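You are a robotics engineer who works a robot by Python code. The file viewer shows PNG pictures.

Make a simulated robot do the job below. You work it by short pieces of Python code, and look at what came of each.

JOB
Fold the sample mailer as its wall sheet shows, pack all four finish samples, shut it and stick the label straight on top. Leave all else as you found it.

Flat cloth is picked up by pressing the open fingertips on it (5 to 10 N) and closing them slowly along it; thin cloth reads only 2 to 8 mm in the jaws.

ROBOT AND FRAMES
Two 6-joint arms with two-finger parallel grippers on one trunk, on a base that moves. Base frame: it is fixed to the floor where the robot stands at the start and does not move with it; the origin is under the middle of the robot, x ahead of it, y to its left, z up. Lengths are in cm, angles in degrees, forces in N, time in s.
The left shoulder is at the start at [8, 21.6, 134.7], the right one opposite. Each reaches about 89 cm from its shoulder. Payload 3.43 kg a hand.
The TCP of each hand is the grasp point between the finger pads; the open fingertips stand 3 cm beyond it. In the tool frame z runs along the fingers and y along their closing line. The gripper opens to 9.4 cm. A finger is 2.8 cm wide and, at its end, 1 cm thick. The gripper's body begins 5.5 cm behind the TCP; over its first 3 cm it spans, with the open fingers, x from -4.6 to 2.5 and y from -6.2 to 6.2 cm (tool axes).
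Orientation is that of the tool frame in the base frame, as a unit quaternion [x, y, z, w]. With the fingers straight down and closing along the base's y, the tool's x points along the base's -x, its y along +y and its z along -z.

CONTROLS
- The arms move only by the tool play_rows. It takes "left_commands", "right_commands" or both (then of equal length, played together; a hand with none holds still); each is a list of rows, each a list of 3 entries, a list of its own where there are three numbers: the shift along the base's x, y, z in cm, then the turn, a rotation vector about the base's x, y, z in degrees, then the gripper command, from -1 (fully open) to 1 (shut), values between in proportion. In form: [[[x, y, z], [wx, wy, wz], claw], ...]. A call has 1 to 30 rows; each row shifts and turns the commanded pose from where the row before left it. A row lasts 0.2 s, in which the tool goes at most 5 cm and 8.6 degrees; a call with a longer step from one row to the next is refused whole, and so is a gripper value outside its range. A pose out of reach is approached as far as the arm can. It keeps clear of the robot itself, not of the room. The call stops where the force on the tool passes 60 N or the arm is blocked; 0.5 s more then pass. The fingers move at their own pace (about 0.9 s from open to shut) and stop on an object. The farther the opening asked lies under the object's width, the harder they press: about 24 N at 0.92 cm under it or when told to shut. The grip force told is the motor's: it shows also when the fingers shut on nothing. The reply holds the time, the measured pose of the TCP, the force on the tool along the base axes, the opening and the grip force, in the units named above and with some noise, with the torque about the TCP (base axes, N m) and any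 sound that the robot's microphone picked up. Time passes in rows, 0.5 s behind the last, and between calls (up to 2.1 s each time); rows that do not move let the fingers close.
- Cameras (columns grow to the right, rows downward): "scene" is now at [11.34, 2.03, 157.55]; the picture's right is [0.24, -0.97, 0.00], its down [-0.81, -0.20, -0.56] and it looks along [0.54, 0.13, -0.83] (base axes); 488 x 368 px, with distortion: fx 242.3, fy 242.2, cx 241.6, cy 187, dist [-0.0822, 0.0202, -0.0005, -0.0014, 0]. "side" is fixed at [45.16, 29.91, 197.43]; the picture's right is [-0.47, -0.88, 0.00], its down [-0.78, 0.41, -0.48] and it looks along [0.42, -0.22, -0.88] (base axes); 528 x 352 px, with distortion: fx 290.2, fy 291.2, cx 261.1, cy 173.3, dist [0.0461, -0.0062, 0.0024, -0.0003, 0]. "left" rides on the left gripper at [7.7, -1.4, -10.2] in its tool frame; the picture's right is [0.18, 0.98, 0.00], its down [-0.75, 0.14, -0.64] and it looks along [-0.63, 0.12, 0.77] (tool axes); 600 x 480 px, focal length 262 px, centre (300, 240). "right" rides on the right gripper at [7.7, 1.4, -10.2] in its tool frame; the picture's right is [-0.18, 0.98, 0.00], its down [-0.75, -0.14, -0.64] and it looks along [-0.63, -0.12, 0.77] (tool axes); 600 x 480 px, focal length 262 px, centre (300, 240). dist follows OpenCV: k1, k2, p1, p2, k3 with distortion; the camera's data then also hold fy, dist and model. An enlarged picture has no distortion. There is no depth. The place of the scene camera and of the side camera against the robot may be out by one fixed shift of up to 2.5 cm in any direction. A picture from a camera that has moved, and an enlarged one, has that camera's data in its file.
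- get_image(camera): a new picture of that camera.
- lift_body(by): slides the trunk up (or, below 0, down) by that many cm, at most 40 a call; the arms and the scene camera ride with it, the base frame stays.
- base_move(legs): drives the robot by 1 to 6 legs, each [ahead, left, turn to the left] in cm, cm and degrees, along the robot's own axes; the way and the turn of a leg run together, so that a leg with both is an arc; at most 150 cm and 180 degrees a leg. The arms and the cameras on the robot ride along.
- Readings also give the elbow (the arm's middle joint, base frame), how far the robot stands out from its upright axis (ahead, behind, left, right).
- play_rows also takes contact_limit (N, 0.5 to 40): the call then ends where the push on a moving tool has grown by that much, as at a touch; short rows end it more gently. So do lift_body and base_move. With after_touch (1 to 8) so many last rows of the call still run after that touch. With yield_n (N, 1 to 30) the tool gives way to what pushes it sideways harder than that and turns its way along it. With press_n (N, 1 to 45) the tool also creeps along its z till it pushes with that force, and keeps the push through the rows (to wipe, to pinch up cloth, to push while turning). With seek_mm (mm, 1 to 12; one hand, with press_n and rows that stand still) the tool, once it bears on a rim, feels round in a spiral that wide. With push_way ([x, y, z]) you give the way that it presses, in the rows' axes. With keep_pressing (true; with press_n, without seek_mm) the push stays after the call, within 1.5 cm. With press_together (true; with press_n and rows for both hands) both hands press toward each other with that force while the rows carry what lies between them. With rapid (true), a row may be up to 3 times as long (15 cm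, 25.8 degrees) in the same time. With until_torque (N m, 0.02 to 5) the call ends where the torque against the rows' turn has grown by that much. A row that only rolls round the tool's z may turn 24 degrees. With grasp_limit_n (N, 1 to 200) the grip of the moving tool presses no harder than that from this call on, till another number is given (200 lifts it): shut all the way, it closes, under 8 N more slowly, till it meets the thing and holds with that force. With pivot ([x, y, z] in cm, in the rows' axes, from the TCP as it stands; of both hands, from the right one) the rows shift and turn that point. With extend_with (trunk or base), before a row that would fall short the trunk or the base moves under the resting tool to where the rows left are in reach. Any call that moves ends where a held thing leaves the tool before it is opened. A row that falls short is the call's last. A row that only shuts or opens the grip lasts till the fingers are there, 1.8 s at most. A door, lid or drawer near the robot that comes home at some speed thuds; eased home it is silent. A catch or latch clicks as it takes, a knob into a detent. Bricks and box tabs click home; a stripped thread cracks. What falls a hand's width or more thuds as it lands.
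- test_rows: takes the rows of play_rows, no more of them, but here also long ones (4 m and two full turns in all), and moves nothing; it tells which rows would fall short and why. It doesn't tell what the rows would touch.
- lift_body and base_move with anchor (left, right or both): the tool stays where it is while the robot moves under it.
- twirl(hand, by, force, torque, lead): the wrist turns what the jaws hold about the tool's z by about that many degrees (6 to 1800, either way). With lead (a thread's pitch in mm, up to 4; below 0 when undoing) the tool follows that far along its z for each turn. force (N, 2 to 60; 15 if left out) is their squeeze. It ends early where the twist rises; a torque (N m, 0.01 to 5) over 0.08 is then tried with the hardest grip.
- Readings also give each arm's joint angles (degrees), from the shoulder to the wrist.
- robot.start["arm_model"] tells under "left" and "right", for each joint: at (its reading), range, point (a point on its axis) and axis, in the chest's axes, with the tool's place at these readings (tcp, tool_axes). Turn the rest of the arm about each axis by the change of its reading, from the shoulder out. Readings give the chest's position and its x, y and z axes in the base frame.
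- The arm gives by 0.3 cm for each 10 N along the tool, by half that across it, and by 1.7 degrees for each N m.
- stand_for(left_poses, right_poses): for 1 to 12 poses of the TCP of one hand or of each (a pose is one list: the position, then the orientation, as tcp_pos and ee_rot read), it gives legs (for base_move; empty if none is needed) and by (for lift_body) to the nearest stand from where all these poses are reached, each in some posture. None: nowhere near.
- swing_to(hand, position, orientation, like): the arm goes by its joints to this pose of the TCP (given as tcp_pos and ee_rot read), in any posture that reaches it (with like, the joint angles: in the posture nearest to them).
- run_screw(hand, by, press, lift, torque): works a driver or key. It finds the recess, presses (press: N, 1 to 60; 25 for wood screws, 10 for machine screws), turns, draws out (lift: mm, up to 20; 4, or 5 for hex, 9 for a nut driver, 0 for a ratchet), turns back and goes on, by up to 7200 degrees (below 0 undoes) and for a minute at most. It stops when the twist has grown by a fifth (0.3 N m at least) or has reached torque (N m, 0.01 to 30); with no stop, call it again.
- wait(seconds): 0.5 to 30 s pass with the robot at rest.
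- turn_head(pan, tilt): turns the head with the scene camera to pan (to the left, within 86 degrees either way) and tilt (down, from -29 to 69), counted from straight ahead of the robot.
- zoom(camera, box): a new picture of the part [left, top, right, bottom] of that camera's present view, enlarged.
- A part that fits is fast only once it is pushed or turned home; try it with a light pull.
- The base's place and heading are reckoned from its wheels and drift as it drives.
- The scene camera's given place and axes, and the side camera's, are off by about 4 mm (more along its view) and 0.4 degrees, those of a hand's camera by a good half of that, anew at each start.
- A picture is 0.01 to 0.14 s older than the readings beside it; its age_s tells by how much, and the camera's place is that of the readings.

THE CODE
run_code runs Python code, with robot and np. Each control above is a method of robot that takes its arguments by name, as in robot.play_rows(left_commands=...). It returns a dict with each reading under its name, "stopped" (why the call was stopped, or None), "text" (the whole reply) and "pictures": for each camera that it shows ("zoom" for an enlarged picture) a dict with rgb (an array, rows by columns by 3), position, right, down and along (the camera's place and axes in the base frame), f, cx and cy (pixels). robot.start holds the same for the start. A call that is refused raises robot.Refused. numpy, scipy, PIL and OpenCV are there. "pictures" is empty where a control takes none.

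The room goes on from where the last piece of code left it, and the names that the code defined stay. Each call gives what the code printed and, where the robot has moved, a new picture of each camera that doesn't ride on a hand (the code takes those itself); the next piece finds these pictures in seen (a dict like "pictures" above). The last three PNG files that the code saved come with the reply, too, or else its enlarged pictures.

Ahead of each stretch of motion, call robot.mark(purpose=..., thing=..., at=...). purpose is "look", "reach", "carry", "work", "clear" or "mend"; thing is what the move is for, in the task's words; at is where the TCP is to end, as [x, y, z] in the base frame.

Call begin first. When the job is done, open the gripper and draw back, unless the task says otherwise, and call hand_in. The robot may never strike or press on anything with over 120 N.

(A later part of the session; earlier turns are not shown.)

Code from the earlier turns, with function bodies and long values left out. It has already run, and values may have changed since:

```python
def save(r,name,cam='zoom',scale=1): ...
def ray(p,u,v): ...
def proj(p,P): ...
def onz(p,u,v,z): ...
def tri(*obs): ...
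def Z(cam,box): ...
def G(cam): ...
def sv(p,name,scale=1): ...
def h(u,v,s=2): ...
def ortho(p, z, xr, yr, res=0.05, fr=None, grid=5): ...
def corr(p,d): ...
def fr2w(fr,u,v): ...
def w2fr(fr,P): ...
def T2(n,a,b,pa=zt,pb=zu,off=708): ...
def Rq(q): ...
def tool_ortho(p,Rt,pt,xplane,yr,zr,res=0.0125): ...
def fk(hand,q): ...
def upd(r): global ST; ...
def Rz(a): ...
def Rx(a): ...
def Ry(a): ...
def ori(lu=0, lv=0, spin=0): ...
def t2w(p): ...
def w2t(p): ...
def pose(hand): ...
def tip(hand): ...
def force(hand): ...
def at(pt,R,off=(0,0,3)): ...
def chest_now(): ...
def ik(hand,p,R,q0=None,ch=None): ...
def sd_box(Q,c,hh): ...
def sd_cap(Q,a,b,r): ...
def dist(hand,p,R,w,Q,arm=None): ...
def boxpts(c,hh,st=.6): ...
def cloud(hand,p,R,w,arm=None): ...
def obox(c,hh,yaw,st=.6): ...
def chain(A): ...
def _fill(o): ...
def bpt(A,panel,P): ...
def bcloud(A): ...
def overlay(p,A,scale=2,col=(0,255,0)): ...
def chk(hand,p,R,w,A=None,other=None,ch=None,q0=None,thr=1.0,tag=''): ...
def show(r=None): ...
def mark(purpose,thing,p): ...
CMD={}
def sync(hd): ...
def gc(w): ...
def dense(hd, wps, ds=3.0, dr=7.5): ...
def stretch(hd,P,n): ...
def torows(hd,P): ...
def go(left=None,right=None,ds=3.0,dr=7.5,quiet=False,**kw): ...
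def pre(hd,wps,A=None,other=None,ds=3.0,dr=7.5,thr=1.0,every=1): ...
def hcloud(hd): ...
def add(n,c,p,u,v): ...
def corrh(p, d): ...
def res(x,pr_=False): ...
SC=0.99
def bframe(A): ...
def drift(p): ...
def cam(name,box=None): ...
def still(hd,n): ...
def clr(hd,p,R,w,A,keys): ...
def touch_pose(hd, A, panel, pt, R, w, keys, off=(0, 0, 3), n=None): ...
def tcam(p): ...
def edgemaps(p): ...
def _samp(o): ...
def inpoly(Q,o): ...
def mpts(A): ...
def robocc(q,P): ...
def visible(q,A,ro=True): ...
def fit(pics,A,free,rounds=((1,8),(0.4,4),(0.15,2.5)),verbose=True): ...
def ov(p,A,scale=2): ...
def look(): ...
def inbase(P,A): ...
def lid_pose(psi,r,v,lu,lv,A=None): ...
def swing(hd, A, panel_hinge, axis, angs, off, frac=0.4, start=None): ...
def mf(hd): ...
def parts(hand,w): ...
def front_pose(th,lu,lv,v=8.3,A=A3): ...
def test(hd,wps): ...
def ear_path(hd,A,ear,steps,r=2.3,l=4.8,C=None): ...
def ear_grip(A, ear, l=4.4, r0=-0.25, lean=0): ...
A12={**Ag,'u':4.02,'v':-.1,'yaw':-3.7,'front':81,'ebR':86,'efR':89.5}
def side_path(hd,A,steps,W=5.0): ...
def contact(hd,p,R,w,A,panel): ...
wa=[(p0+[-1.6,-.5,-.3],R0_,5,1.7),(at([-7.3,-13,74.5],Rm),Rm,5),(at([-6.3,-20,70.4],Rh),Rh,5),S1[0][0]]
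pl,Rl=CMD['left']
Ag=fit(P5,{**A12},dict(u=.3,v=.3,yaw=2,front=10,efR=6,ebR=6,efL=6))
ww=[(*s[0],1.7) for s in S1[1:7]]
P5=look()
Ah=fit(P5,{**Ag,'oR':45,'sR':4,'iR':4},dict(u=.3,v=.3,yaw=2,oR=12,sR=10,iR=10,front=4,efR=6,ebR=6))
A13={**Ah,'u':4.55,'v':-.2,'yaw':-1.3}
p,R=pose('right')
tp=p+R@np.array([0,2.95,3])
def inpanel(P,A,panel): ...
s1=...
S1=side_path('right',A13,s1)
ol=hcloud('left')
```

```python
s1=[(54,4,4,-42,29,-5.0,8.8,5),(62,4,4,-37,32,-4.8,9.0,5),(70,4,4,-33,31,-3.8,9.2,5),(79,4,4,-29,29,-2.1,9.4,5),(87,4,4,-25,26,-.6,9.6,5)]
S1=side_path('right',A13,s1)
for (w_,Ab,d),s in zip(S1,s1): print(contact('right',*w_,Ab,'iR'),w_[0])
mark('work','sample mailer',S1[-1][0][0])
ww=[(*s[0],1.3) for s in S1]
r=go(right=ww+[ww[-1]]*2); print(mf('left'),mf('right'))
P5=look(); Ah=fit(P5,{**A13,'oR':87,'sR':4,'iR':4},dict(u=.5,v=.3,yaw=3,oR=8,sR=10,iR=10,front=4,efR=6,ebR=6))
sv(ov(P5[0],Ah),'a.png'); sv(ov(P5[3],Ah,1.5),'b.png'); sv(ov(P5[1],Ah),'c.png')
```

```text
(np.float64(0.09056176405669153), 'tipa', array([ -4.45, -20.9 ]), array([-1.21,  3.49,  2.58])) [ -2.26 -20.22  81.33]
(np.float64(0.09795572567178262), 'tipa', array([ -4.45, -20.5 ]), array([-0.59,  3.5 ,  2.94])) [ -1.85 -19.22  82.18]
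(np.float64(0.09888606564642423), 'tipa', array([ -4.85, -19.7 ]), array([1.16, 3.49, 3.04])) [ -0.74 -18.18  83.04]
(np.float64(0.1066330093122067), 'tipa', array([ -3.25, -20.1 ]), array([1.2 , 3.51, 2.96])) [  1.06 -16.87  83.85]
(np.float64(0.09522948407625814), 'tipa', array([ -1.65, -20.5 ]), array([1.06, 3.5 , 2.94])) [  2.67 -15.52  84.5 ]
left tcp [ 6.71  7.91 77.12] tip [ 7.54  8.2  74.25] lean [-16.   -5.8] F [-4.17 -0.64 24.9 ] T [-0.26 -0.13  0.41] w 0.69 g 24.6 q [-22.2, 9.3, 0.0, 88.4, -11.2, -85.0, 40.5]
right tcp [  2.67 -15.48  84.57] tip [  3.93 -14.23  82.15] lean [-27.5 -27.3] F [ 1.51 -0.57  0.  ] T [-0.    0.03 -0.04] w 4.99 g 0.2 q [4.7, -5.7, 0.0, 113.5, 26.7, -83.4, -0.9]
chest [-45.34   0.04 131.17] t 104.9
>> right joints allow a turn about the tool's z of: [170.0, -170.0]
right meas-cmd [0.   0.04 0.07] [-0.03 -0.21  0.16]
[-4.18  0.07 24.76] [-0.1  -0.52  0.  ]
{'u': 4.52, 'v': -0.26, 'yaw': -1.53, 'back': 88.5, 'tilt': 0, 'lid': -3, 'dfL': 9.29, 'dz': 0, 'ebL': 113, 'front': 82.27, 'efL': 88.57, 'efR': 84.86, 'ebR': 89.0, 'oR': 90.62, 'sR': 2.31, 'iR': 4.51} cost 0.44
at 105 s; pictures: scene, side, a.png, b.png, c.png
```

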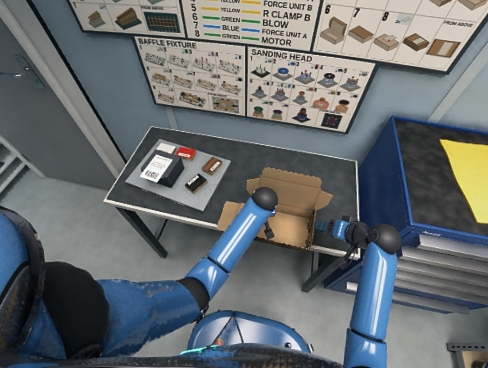

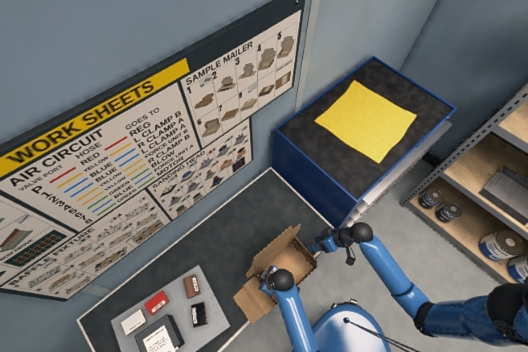

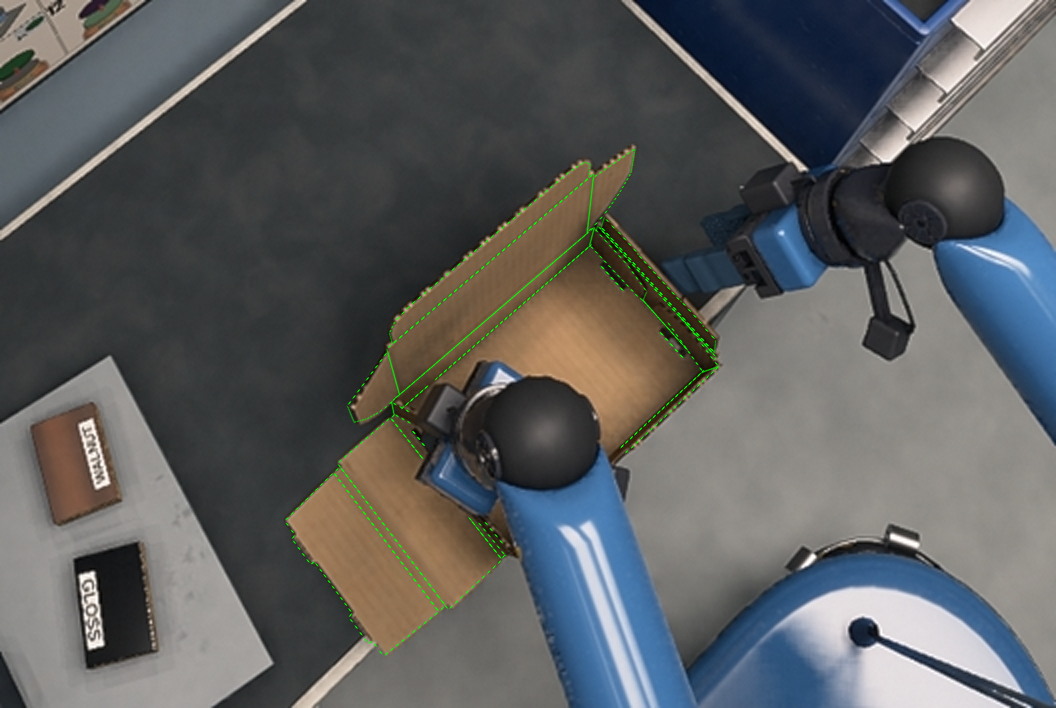

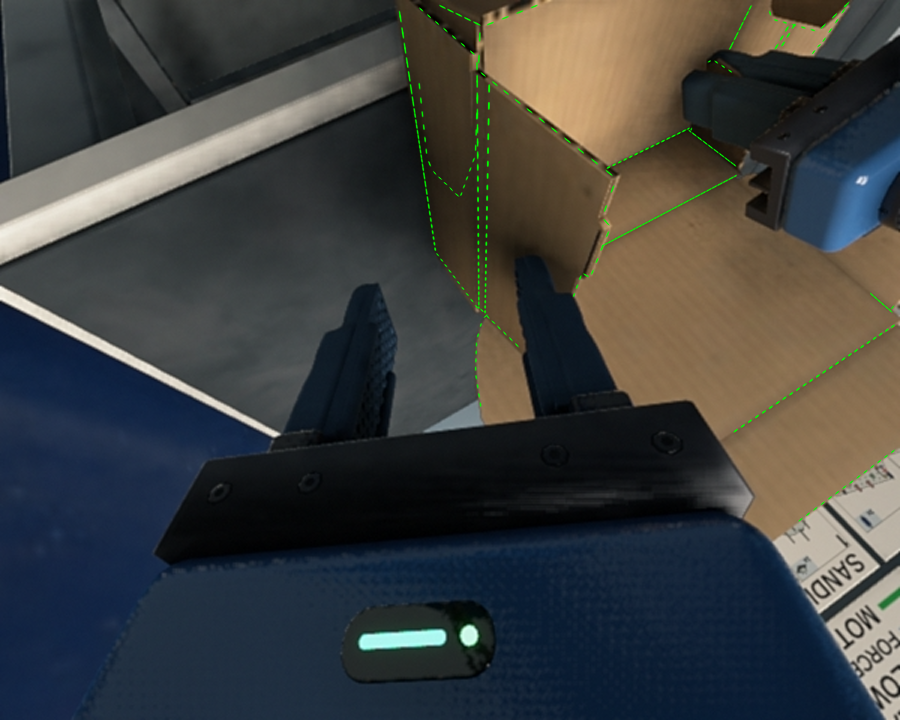

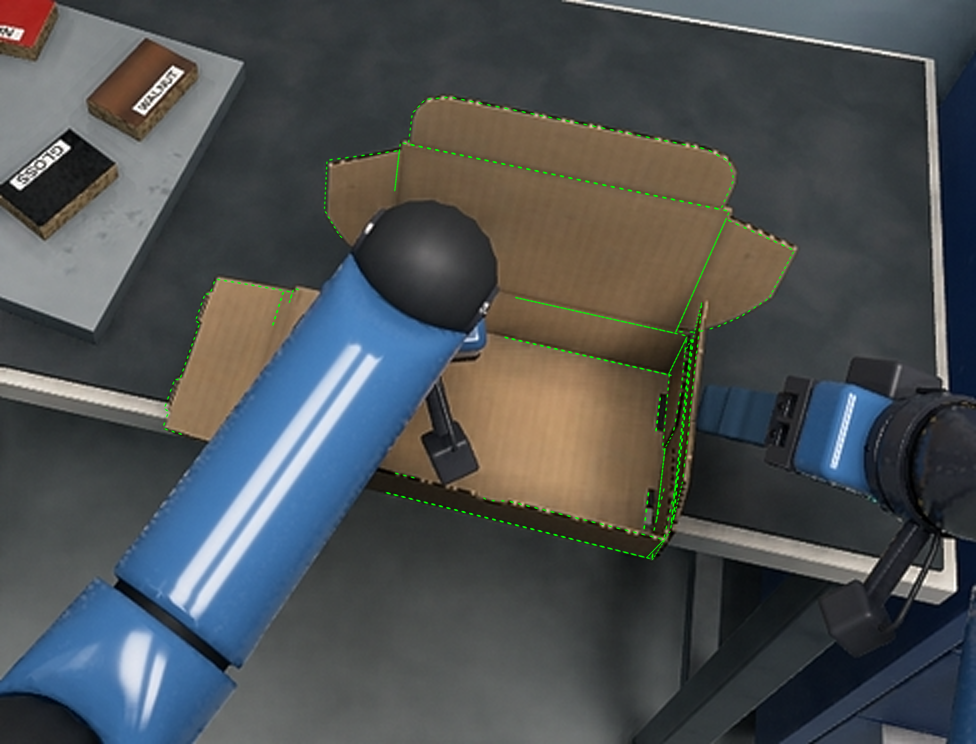

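```python
A14={**Ah,'u':4.53,'v':-.22,'yaw':-1.45,'efR':90,'ebR':89}
s2=[(91,12,6,-22,21,-.4,9.65,5),(92,26,10,-20,17,-.4,9.65,5),(92,42,12,-18,13,-.4,9.65,5),(92,57,14,-16,9,-.4,9.65,5),(92,71,17,-15,5,-.4,9.65,5),(92,82,24,-14,2,-.4,9.65,5)]
S2=side_path('right',A14,s2)
for (w_,Ab,d),s in zip(S2,s2):
    c=contact('right',*w_,Ab,'iR'); chk('right',*w_,Ab,ol,tag='%d d%.1f %s %s %s'%(s[1]+s[2],d,c[1],c[2],c[3].round(1)),thr=1.5)
mark('work','sample mailer',S2[-1][0][0])
ww=[(*s[0],.9) for s in S2]
r=go(right=ww+[ww[-1]]*2); print(mf('left'),mf('right'))
P5=look(); Ah=fit(P5,{**A14,'oR':92,'sR':75,'iR':30},dict(u=.4,v=.3,yaw=2,oR=5,sR=40,iR=40,front=4,efR=10,ebR=10))
sv(ov(P5[0],Ah),'a.png'); sv(ov(P5[3],Ah,1.5),'b.png'); sv(ov(P5[2],Ah,1.5),'c.png')
```

```text
18 d0.7 tipa [ -1.65 -20.5 ] [1.3 3.5 3.1] right q [ -1  -4 114  20 -87   5] err0.0 mg28 iR:tipa0.1,fina1.3
36 d0.6 tipa [ -1.65 -20.5 ] [1.3 3.2 3.1] right q [ -6  -2 113  14 -89  10] err0.0 mg26 iR:tipa0.1
54 d0.6 tipa [ -1.65 -20.9 ] [1.3 3.4 3.1] right q [-10   0 112   9 -91  13] err0.0 mg24 iR:tipa0.1
71 d0.5 tipa [ -1.65 -20.9 ] [1.3 3.3 3.1] right q [-13   1 109   5 -93  15] err0.0 mg22 iR:tipa0.1
88 d0.5 tipa [ -1.65 -20.5 ] [1.3 2.8 3.1] right q [-16   2 107   0 -93  17] err0.0 mg22 efR:tipb1.5 | oR:tipb1.2 | sR:tipb1.2 | iR:tipa0.1
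106 d0.5 tipa [ -1.65 -20.5 ] [1.3 2.6 3.1] right q [-17   3 104  -3 -94  18] err0.0 mg21 efR:tipb1.4 | oR:tipb1.2 | sR:tipb1.3 | iR:tipa0.1
left tcp [ 6.72  7.91 77.12] tip [ 7.55  8.2  74.25] lean [-16.   -5.8] F [-3.42 -0.1  23.8 ] T [-0.24 -0.13  0.38] w 0.69 g 23.9 q [-22.2, 9.3, 0.0, 88.3, -11.2, -85.0, 40.4]
right tcp [ 3.09 -9.7  81.55] tip [ 3.83 -9.6  78.64] lean [-14.3  -1.9] F [-0.5 -0.8  2.9] T [ 0.02  0.01 -0.02] w 5.04 g 0.1 q [-17.4, 3.1, 0.0, 104.4, -2.4, -93.5, 17.9]
chest [-45.38   0.05 131.17] t 107.8
>> right joints allow a turn about the tool's z of: [150.0, -190.0]
right meas-cmd [-0.09  0.06  0.17] [ 0.15 -0.23  0.33]
[-3.45 -0.79 23.94] [-0.34 -0.32  2.16]
{'u': 4.45, 'v': -0.32, 'yaw': -1.71, 'back': 88.5, 'tilt': 0, 'lid': -3, 'dfL': 9.29, 'dz': 0, 'ebL': 113, 'front': 86.83, 'efL': 88.57, 'efR': 83.27, 'ebR': 82.94, 'oR': 89.96, 'sR': 89.49, 'iR': 10.89} cost 0.44
at 108 s; pictures: scene, side, a.png, b.png, c.png
```

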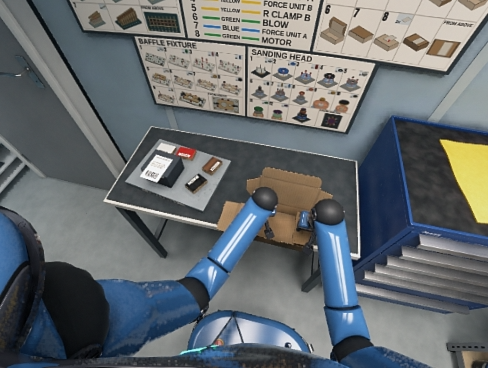

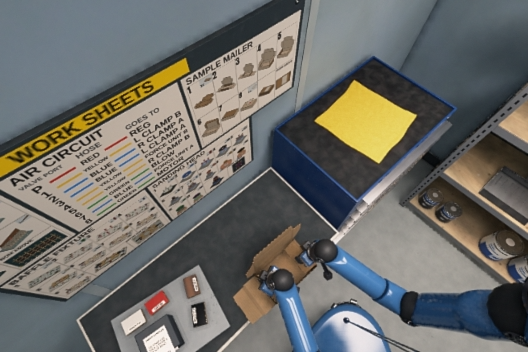

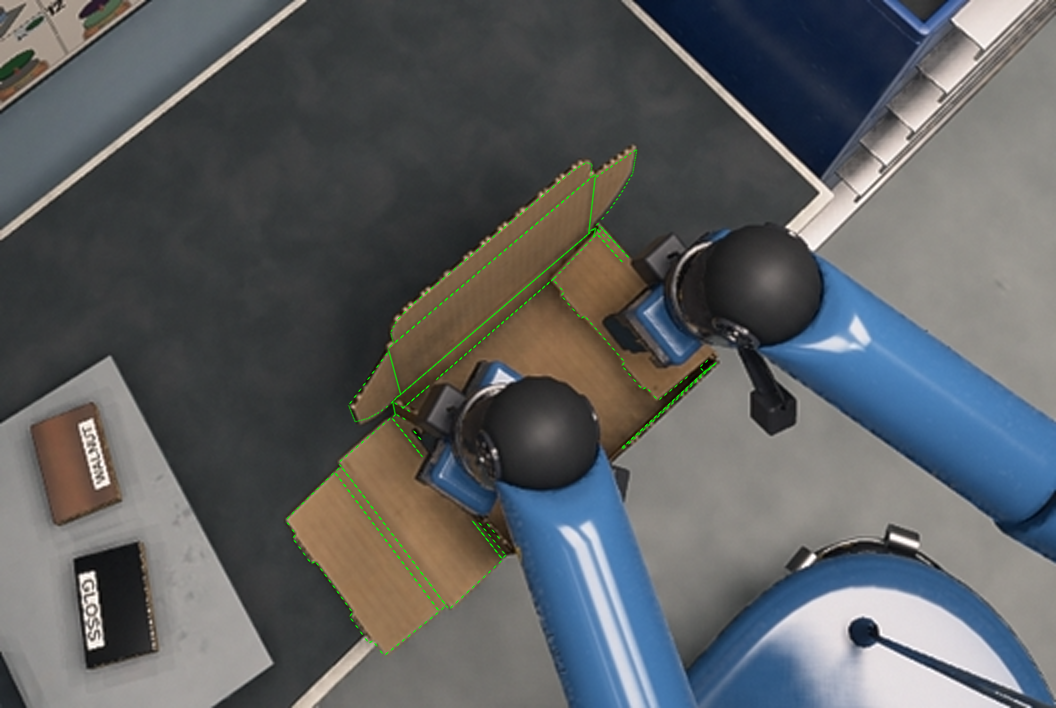

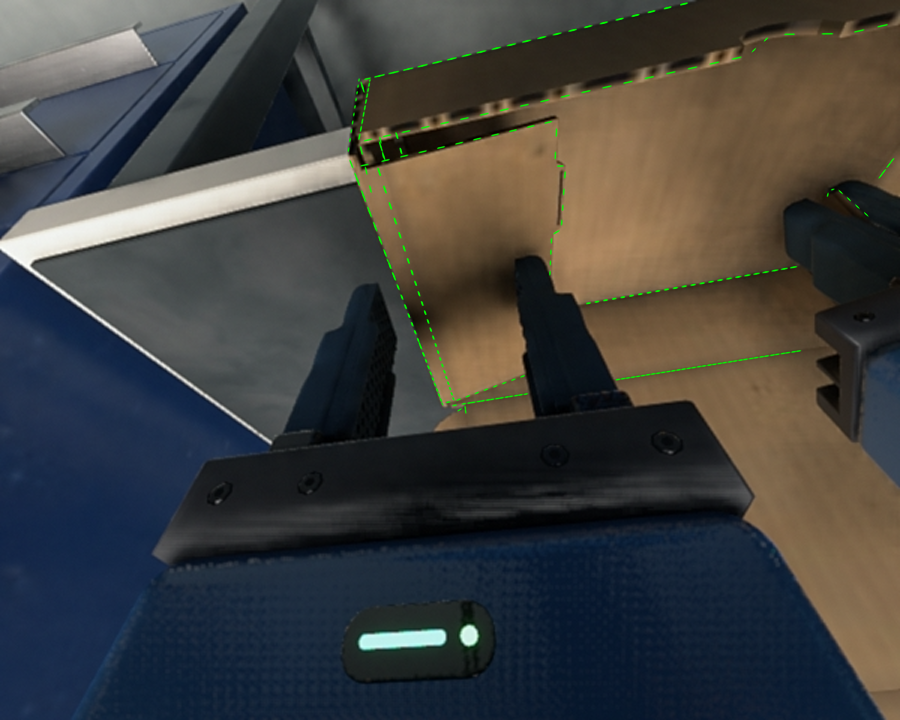

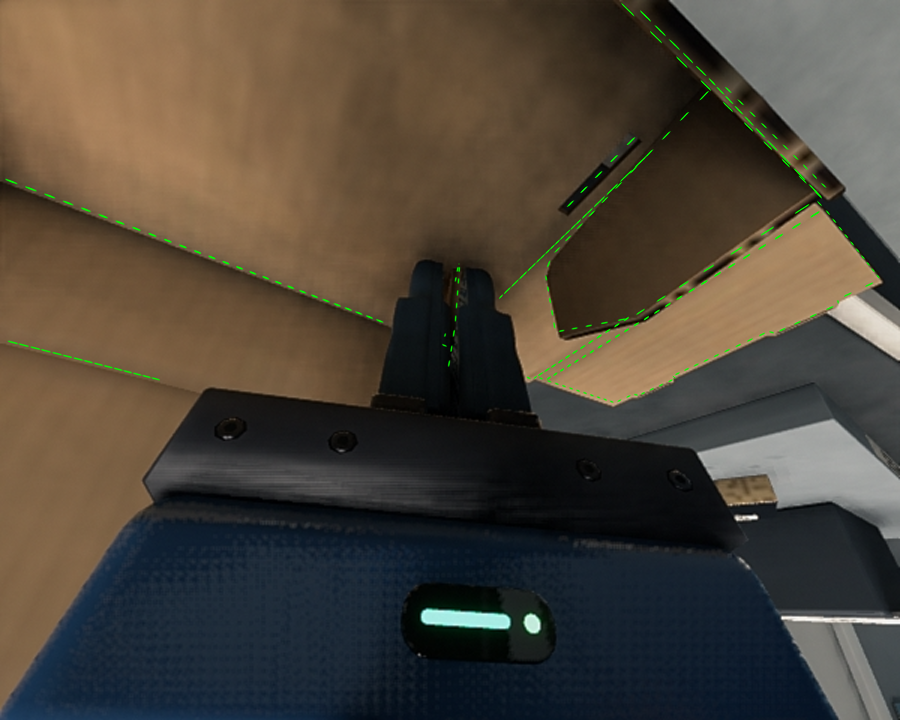

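```python
A15={**Ah,'u':4.52,'v':-.25,'yaw':-1.55,'efR':90,'ebR':89,'front':86}
def roll_down(hd,A,steps):
    S='R' if hd=='right' else 'L'; sg=-1 if hd=='right' else 1; out=[]
    for o,s,i,lu,lv,ul,r,gap in steps:
        (w_,Ab,d),=side_path(hd,A,[(o,s,i,lu,lv,ul,r,5)]); p,R,_=w_
        pad=p+R@np.array([0,-sg*2.5,3]); x=11-sg*inbase(pad,A)[1]; w=x*SC+gap
        out.append(((pad-R@np.array([0,-sg*w/2,3]),R,w),Ab,x))
    return out
s3=[(90,90,26,-13,0,-.4,9.8,.7),(90,90,39,-12,0,-.4,9.9,.5),(90,90,51,-11,-1,-.4,10.0,.45),(90,90,62,-10,-2,-.4,10.1,.45),(90,90,71,-10,-2,-.4,10.2,.45)]
S3=roll_down('right',A15,s3)
for (w_,Ab,x),s in zip(S3,s3):
    c=contact('right',*w_,Ab,'iR'); chk('right',*w_,Ab,ol,tag='%d x%.2f w%.2f tcp %s %s %s %s'%(s[1]+s[2],x,w_[2],inbase(w_[0],A15),c[1],c[2],c[3].round(1)),thr=1.2)
ww=[(s[0][0],s[0][1],S3[min(i+1,4)][0][2]*.5+s[0][2]*.5,.5) for i,s in enumerate(S3)]
mark('work','sample mailer',S3[-1][0][0])
r=go(right=ww+[ww[-1]]*2); print(mf('left'),mf('right'))
P5=look(); Ah=fit(P5,{**A15,'oR':90,'sR':90,'iR':70},dict(u=.3,v=.3,yaw=2,oR=8,sR=30,iR=30,front=4))
sv(ov(P5[0],Ah),'a.png'); sv(ov(P5[3],Ah,1.5),'b.png'); sv(cam('right',[200,40,420,260]),'c.png',1.5)
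```

```text
116 x3.81 w4.47 tcp [-1.08 -9.45  7.21] tipa [ -1.65 -20.5 ] [1.3 2.2 3.1] right q [-19   4 102  -4 -94  19] err0.0 mg21 ebR:tipb1.1 | efR:tipb1.0 | oR:tipb0.7 | sR:tipb0.7 | iR:tipa0.1
129 x3.48 w3.95 tcp [-1.03 -9.51  6.31] tipa [ -1.65 -20.9 ] [1.3 2.1 3.1] right q [-18   5 100  -4 -94  19] err0.0 mg21 ebR:tipb0.7 | efR:tipb0.8 | oR:tipb0.5,finb0.6 | sR:tipb0.5,finb0.6 | iR:tipa0.1,tipb1.1,finb1.2
141 x6.71 w7.09 tcp [-0.98 -7.82  8.63] tipb [ -1.81 -17.05] [ 1.4 -2.4  3. ] right q [-21   7 102  -5 -99  21] err0.0 mg16 efR:tipb1.2 | oR:tipb0.5 | sR:tipb0.5 | iR:tipb1.1
152 x7.19 w7.56 tcp [-0.94 -7.53  7.66] tipb [ -1.81 -17.05] [ 1.2 -2.7  2.2] right q [-22   8  99  -6 -99  22] err0.0 mg16 efR:tipb0.8 | oR:tipb0.4 | sR:tipb0.4 | iR:tipb1.1
161 x7.28 w7.65 tcp [-0.94 -7.48  6.58] tipb [ -2.06 -17.05] [ 1.3 -2.8  1.1] right q [-22   7  98  -6 -97  22] err0.0 mg18 ebR:tipb0.7 | efR:tipb0.8 | oR:tipb0.4,finb0.9 | sR:tipb0.4,finb0.8 | iR:tipb1.0
left tcp [ 6.72  7.92 77.12] tip [ 7.55  8.2  74.25] lean [-16.   -5.7] F [ 2.08  0.12 21.5 ] T [-0.28  0.02  0.37] w 0.69 g 24.4 q [-22.1, 9.5, 0.0, 87.9, -11.1, -84.7, 40.4]
right tcp [ 3.51 -7.53 81.78] tip [ 4.05 -7.77 78.84] lean [-10.3   4.6] F [-2.   -4.04 31.6 ] T [-1.41  0.4  -0.1 ] w 7.74 g 3.0 q [-22.6, 8.4, 0.0, 98.7, -8.2, -99.5, 22.2]
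chest [-45.65   0.11 131.3 ] t 111.3
>> right joints allow a turn about the tool's z of: [60.0, -190.0]
right meas-cmd [0.12 0.1  1.47] [-2.32 -0.33 -0.17]
[ 1.49 -0.95 21.47] [-2.88 -3.78 31.59]
{'u': 4.45, 'v': -0.3, 'yaw': -1.85, 'back': 88.5, 'tilt': 0, 'lid': -3, 'dfL': 9.29, 'dz': 0, 'ebL': 113, 'front': 81.63, 'efL': 88.57, 'efR': 90, 'ebR': 89, 'oR': 85.33, 'sR': 34.42, 'iR': 116.56} cost 0.46
at 111 s; pictures: scene, side, a.png, b.png, c.png
```

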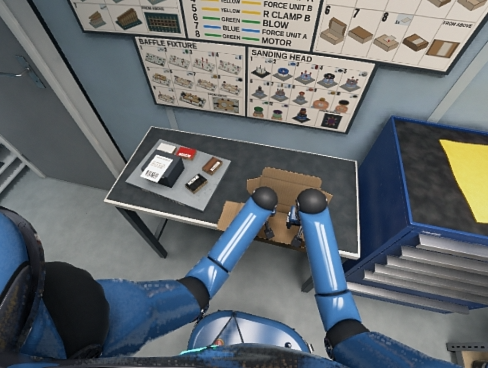

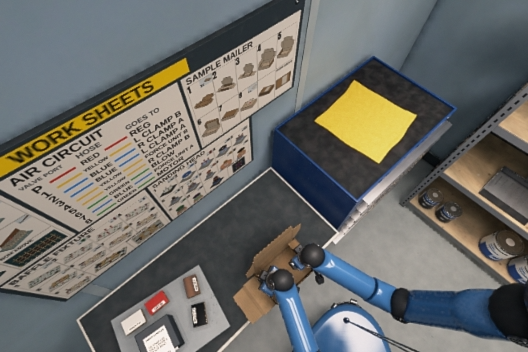

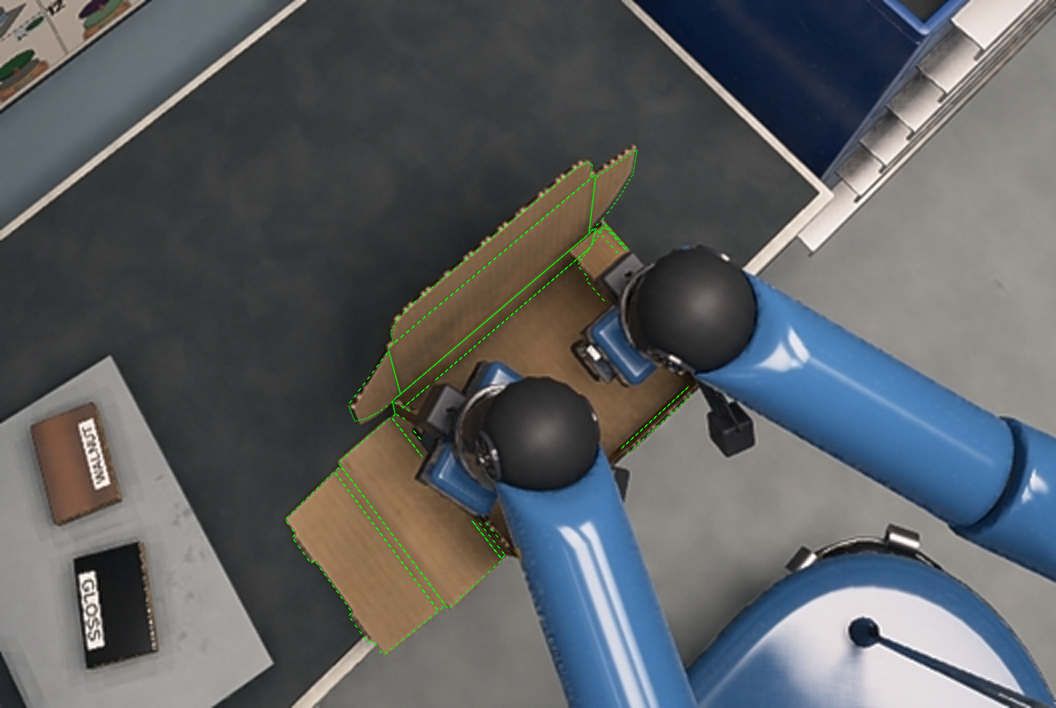

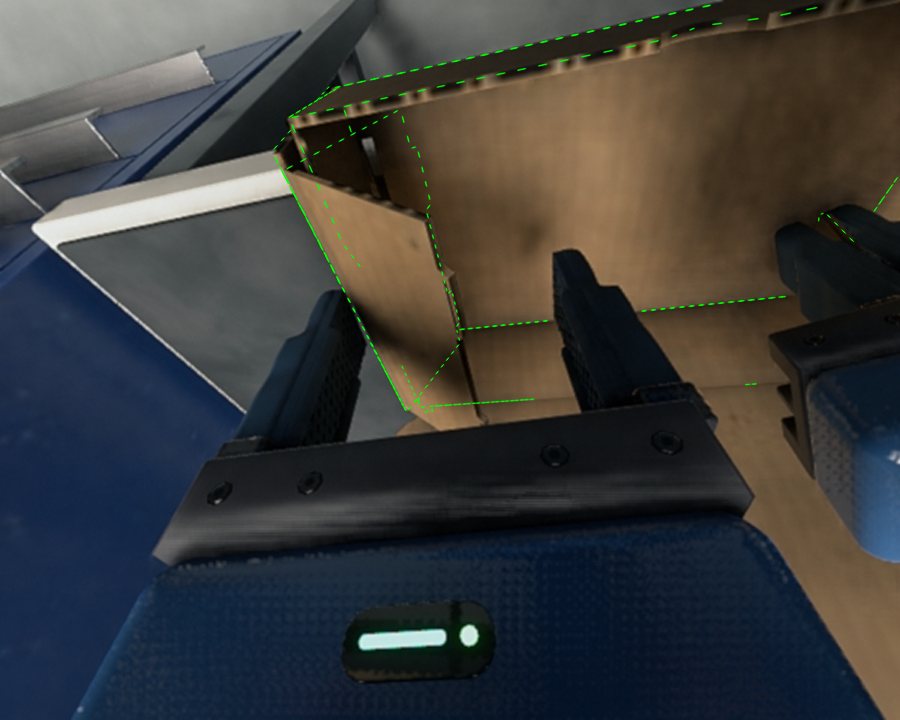

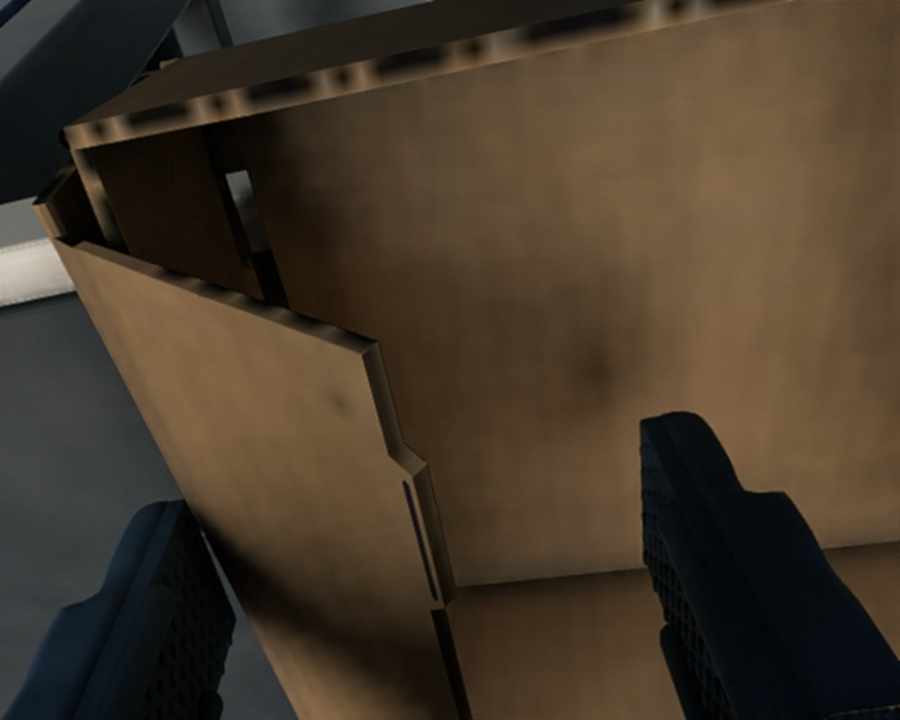

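```python
zr=cam('right',[160,40,400,300])
best=None
for s0,i0 in ((50,15),(60,25),(45,35)):
    Ah=fit([P5[0],P5[1],P5[3],zr],{**A15,'front':82,'oR':84,'sR':s0,'iR':i0},dict(u=.2,v=.2,yaw=1,oR=8,sR=25,iR=25,front=3,efR=6))
sv(ov(zr,Ah,1.5),'a.png'); sv(ov(P5[0],Ah),'b.png'); sv(ov(P5[1],Ah),'c.png')
p,R=pose('right'); print([inbase(p+R@np.array([a,b,3]),A15) for a in (1.4,-1.4) for b in (-3.87,-4.77)])
```

```text
{'u': 4.45, 'v': -0.28, 'yaw': -1.78, 'back': 88.5, 'tilt': 0, 'lid': -3, 'dfL': 9.29, 'dz': 0, 'ebL': 113, 'front': 81.42, 'efL': 88.57, 'efR': 79.22, 'ebR': 89, 'oR': 85.2, 'sR': 34.21, 'iR': 26.5} cost 0.42
{'u': 4.45, 'v': -0.28, 'yaw': -1.77, 'back': 88.5, 'tilt': 0, 'lid': -3, 'dfL': 9.29, 'dz': 0, 'ebL': 113, 'front': 81.42, 'efL': 88.57, 'efR': 79.46, 'ebR': 89, 'oR': 85.25, 'sR': 34.11, 'iR': 26.69} cost 0.44
{'u': 4.45, 'v': -0.29, 'yaw': -1.77, 'back': 88.5, 'tilt': 0, 'lid': -3, 'dfL': 9.29, 'dz': 0, 'ebL': 113, 'front': 81.43, 'efL': 88.57, 'efR': 81.77, 'ebR': 89, 'oR': 85.34, 'sR': 33.57, 'iR': 27.13} cost 0.44
[array([ -1.69, -11.51,   5.14]), array([ -1.69, -12.42,   5.2 ]), array([  1.09, -11.49,   5.65]), array([  1.09, -12.4 ,   5.71])]
at 111 s; pictures: a.png, b.png, c.png
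```

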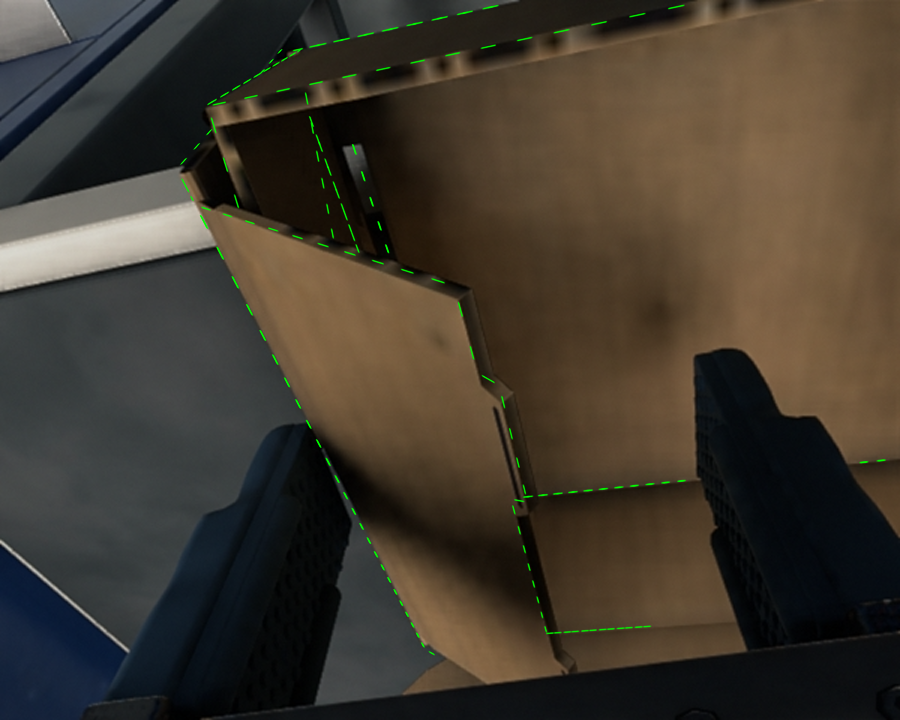

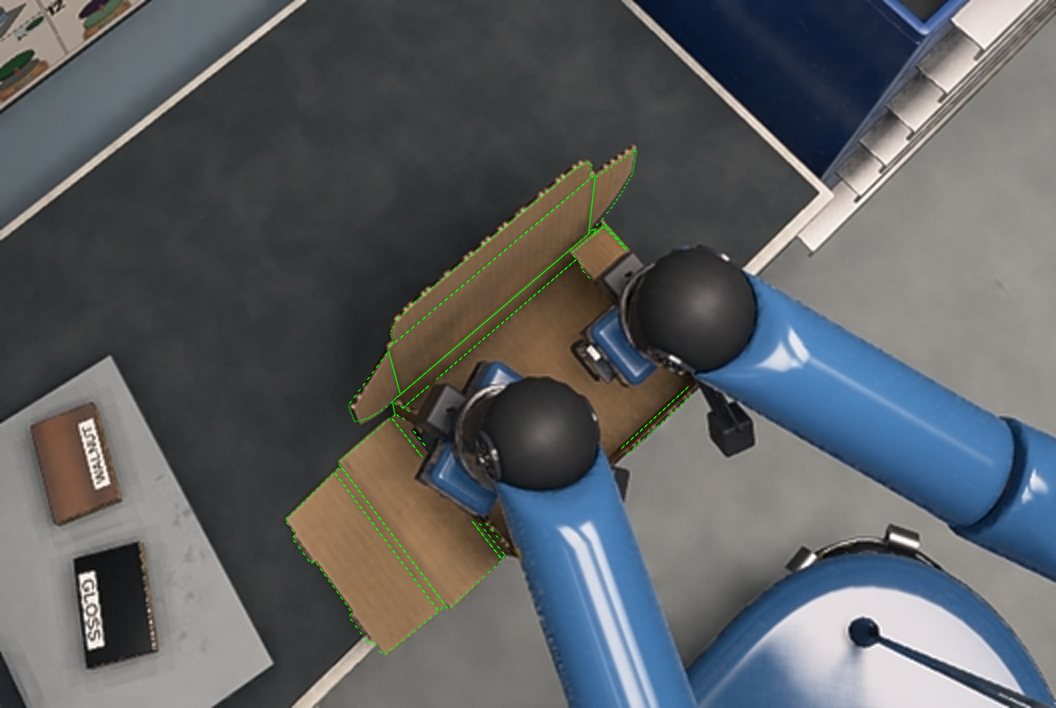

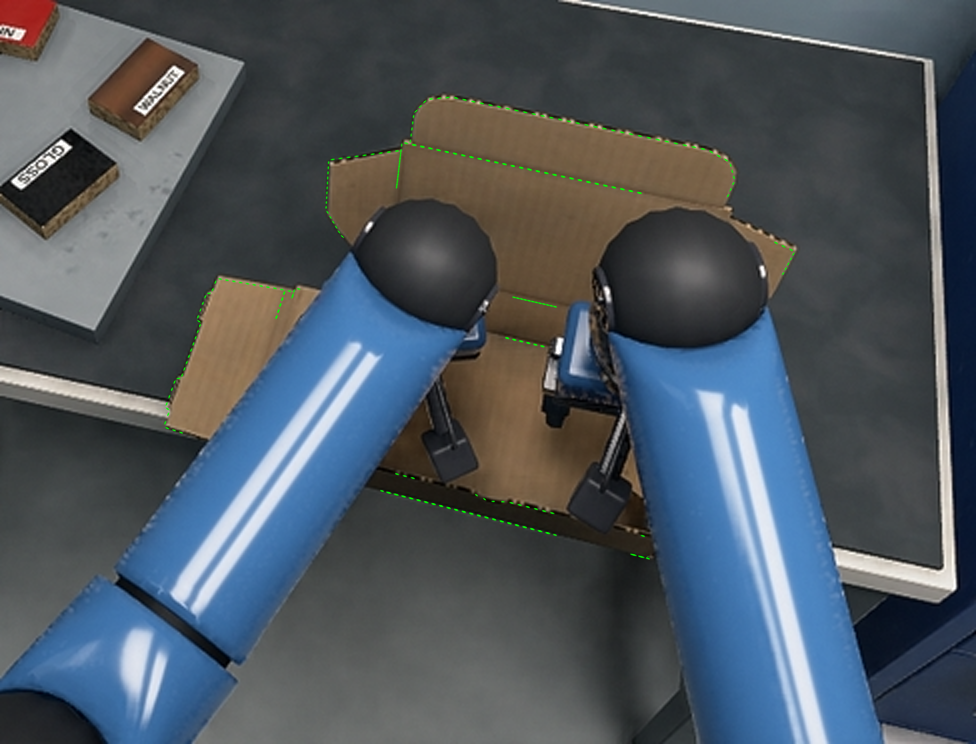

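```python
A16={**A15,'u':4.48,'v':-.26,'yaw':-1.7,'front':81.5,'oR':52,'sR':34,'iR':27}
def L2T(P,A): 
    Rb,t=bframe(A); return Rb@np.array(P,float)+t
p0,R0_=CMD['right']; pm,_=pose('right')
Rb=Rz(A16['yaw'])@ori(-14,-4,0); Rc=Rz(A16['yaw'])@ori(-16,-10,0)
wa=[(pm+[0,-.3,1.0],R0_,7.6,1.3),(at(L2T([-.4,-11,10.2],A16),Rb),Rb,6),(at(L2T([-.4,-13.2,11.4],A16),Rc,(0,2.95,3)),Rc,5)]
pre('right',wa,A16,ol,thr=1.2)
mark('mend','sample mailer',wa[-1][0])
r=go(right=wa)
P5=look(); Ah=fit(P5,{**A16},dict(u=.2,v=.2,yaw=1,oR=20,sR=20,iR=20,front=3,efR=6,ebR=6))
sv(ov(P5[0],Ah),'a.png'); sv(ov(P5[3],Ah,1.5),'b.png'); sv(ov(P5[1],Ah),'c.png')
```

```text
0 right q [-21   8  99  -6 -98  22] err0.0 mg17 efR:tipb0.9 | iR:tipb0.7,finb-0.4
1 right q [ -21    8  100   -6 -101   21] err0.0 mg14 iR:tipb0.1,finb-0.6
2 right q [ -18    6  107   -3 -101   18] err0.0 mg14 iR:tipb-0.2,finb0.8
3 right q [ -14    5  112    0 -102   16] err0.0 mg13 
4 right q [  -8    3  114    4 -101   11] err0.0 mg14 
5 right q [  -2    2  116    9 -101    7] err0.0 mg14 
left tcp [ 6.73  7.92 77.12] tip [ 7.56  8.21 74.25] lean [-16.2  -5.8] F [-3.58 -0.78 23.7 ] T [-0.24 -0.12  0.38] w 0.69 g 24.3 q [-22.2, 9.3, 0.0, 88.3, -11.2, -85.1, 40.4]
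right tcp [  2.78 -16.89  87.62] tip [  3.63 -16.39  84.79] lean [-16.7 -10. ] F [-0.55 -0.59 -0.4 ] T [ 0.01 -0.   -0.03] w 4.99 g 0.1 q [-2.1, 1.4, 0.0, 116.7, 9.3, -101.2, 6.9]
chest [-45.37   0.13 131.25] t 113.0
>> right joints allow a turn about the tool's z of: [160.0, -170.0]
right meas-cmd [-0.06 -0.18  0.21] [ 0.22 -0.23  0.06]
{'u': 4.5, 'v': -0.34, 'yaw': -1.55, 'back': 88.5, 'tilt': 0, 'lid': -3, 'dfL': 9.29, 'dz': 0, 'ebL': 113, 'front': 83.11, 'efL': 88.57, 'efR': 84.74, 'ebR': 86.73, 'oR': 48.25, 'sR': 35.7, 'iR': 23.38} cost 0.44
at 113 s; pictures: scene, side, a.png, b.png, c.png
```

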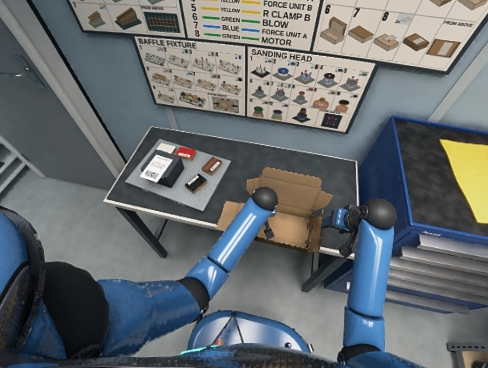

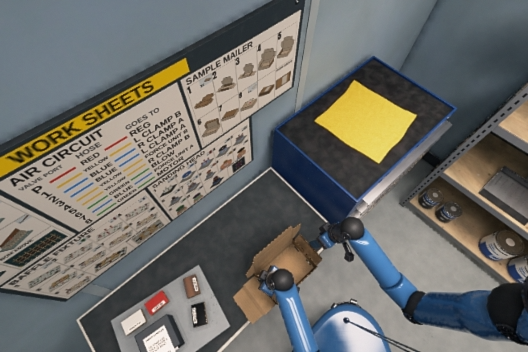

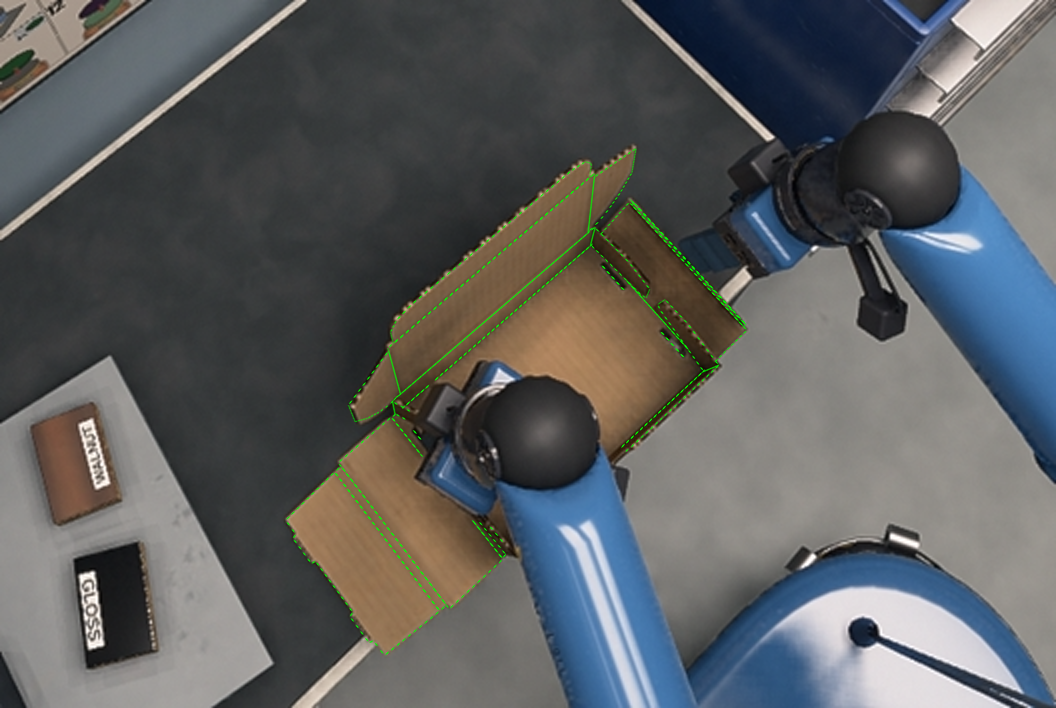

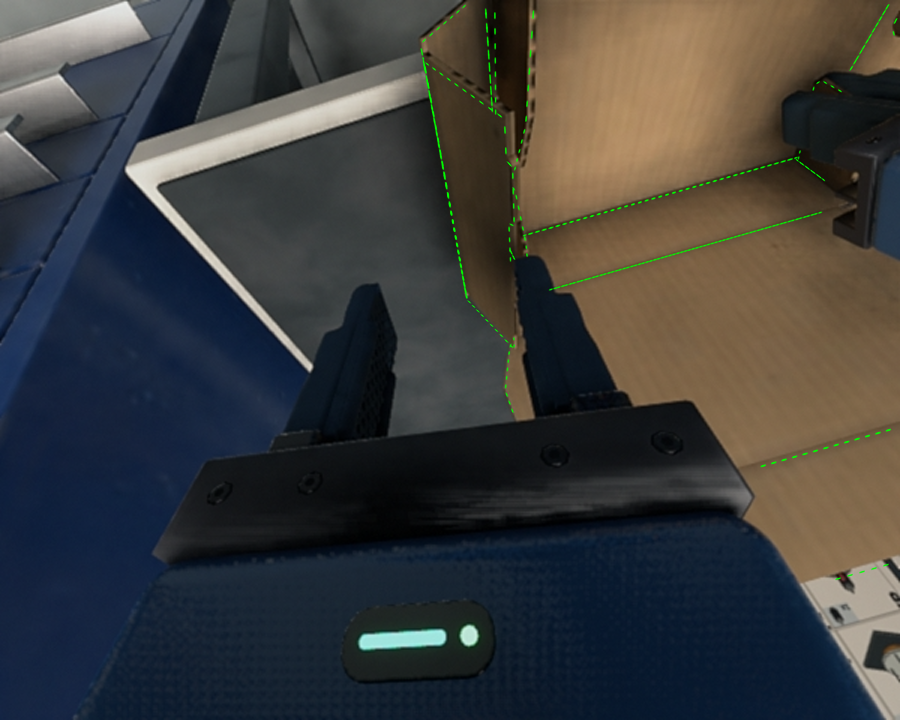

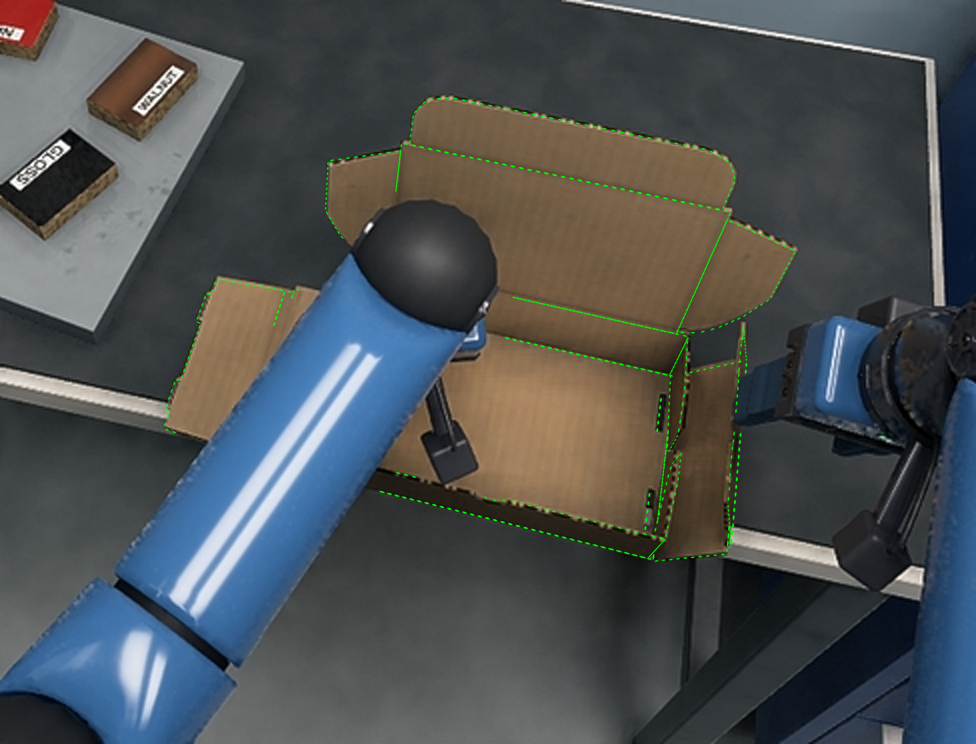

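```python
def roll_path(hd,A,steps):
    S='R' if hd=='right' else 'L'; sg=-1 if hd=='right' else 1; f='a' if hd=='right' else 'b'; out=[]
    for o,s,i,lu,lv,ul,r,gap in steps:
        Ab={**A,'o'+S:o,'s'+S:s,'i'+S:i}; R=Rz(A['yaw'])@ori(lu,lv*sg,0); off=np.array([0,-sg*2.95,3])
        P=bpt(Ab,'i'+S,[ul,sg*(11+r),0]); nn=bpt(Ab,'i'+S,[ul,sg*(11+r),-1])-P; nn/=np.linalg.norm(nn)
        g=np.array([[a,sg*b,0] for a in np.arange(-6.45,6.5,.15) for b in np.arange(17.05,22.16,.1)]); Q=bpt(Ab,'i'+S,g); d=5.
        for _ in range(200):
            D=dist(hd,at(P+nn*d,R,off),R,5,Q); c=min(D['tip'+f],D['fin'+f])-.09
            if c<.01: break
            d-=max(c*.8,.01)
        p=at(P+nn*d,R,off); pad=p+R@np.array([0,-sg*2.5,3]); x=11-sg*inbase(pad,A)[1]
        w=5 if gap is None else min(5,x*SC+gap)
        out.append(((pad-R@np.array([0,-sg*w/2,3]),R,w),Ab,x))
    return out
A17={**Ah,'u':4.5,'v':-.28,'yaw':-1.6,'efR':89,'ebR':88}
s3=[(41,36,23,-16,10,-.4,9.4,None),(50,37,24,-16,9,-.4,9.4,None),(61,39,25,-16,7,-.4,9.45,None),(72,41,26,-15,6,-.4,9.5,None),(83,44,28,-15,4,-.4,9.55,None),(91,51,31,-14,3,-.4,9.6,None),(91,64,33,-14,1,-.4,9.7,None),(91,77,35,-13,0,-.4,9.8,.9),(90,86,42,-12,0,-.4,9.9,.6),(90,89,52,-11,-1,-.4,10.0,.5),(90,90,62,-10,-2,-.4,10.1,.48),(90,90,71,-10,-2,-.4,10.2,.48)]
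S3=roll_path('right',A17,s3)
for (w_,Ab,x),s in zip(S3,s3):
    chk('right',*w_,Ab if s[0]>45 else A17,ol,tag='%d x%.2f w%.2f tcp %s'%(s[1]+s[2],x,w_[2],inbase(w_[0],A17)),thr=1.0)
pre('right',[S3[0][0]],A17,ol,ds=1,thr=1.0); print(inbase(CMD['right'][0],A17))
```

```text
59 x-4.70 w5.00 tcp [ -1.16 -18.71   9.94] right q [  1   0 111  10 -95   3] err0.0 mg20 iR:tipa0.9
61 x-3.36 w5.00 tcp [ -1.17 -17.33  10.56] right q [ -2   0 112   8 -96   5] err0.0 mg19 iR:tipa0.2,fina1.0
64 x-1.56 w5.00 tcp [ -1.18 -15.43  11.07] right q [ -6   1 113   5 -97   9] err0.0 mg18 iR:tipa0.1
67 x0.31 w5.00 tcp [ -1.14 -13.51  11.09] right q [ -9   2 112   3 -98  12] err0.0 mg17 iR:tipa0.2
72 x2.20 w5.00 tcp [ -1.16 -11.53  10.61] right q [-14   2 110   0 -97  15] err0.0 mg18 iR:tipa0.1
82 x3.62 w5.00 tcp [ -1.11 -10.06   9.48] right q [-16   3 107  -1 -96  17] err0.0 mg19 iR:tipa0.1
97 x3.91 w5.00 tcp [-1.13 -9.66  8.55] right q [-18   4 105  -4 -95  19] err0.0 mg20 iR:tipa0.1
112 x3.94 w4.80 tcp [-1.08 -9.48  7.53] right q [-18   4 103  -4 -95  19] err0.0 mg20 oR:tipb1.0 | sR:tipb1.0 | iR:tipa0.1
128 x3.60 w4.16 tcp [-1.03 -9.5   6.52] right q [-18   5 101  -4 -94  19] err0.0 mg21 ebR:tipb0.7 | efR:tipb0.8 | oR:tipb0.6,finb0.8 | sR:tipb0.6,finb0.8 | iR:tipa0.2
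141 x3.16 w3.63 tcp [-0.98 -9.62  5.74] right q [-18   5  99  -5 -94  19] err0.0 mg21 ebR:tipb0.6 | efR:tipb0.7,finb0.8 | oR:tipb0.5,finb0.5 | sR:tipb0.5,finb0.5 | iR:tipa0.1
152 x2.63 w3.09 tcp [-0.93 -9.82  5.16] right q [-18   6  97  -5 -94  19] err0.0 mg21 ebR:tipb0.6 | efR:tipb0.6,finb0.6 | oR:tipb0.4,finb0.4 | sR:tipb0.4,finb0.4 | iR:tipa0.2
161 x2.12 w2.58 tcp [ -0.93 -10.08   4.72] right q [-18   5  97  -5 -93  19] err0.0 mg22 ebR:tipb0.5 | efR:tipb0.6,finb0.6 | oR:tipb0.4,finb0.3 | sR:tipb0.8,finb0.3 | iR:tipa0.1,finb1.0
0 right q [  -2    1  115    9 -100    6] err0.0 mg15 iR:tipa0.7
1 right q [ -1   1 114   9 -99   5] err0.0 mg16 iR:tipa0.4
2 right q [  0   0 113   9 -97   4] err0.0 mg18 iR:tipa0.5
3 right q [  0   0 112  10 -96   4] err0.0 mg19 iR:tipa0.7
4 right q [  1   0 111  10 -95   3] err0.0 mg20 iR:tipa0.9
[ -1.21 -16.63  13.76]
at 113 s; pictures: none, as the robot has not moved
```

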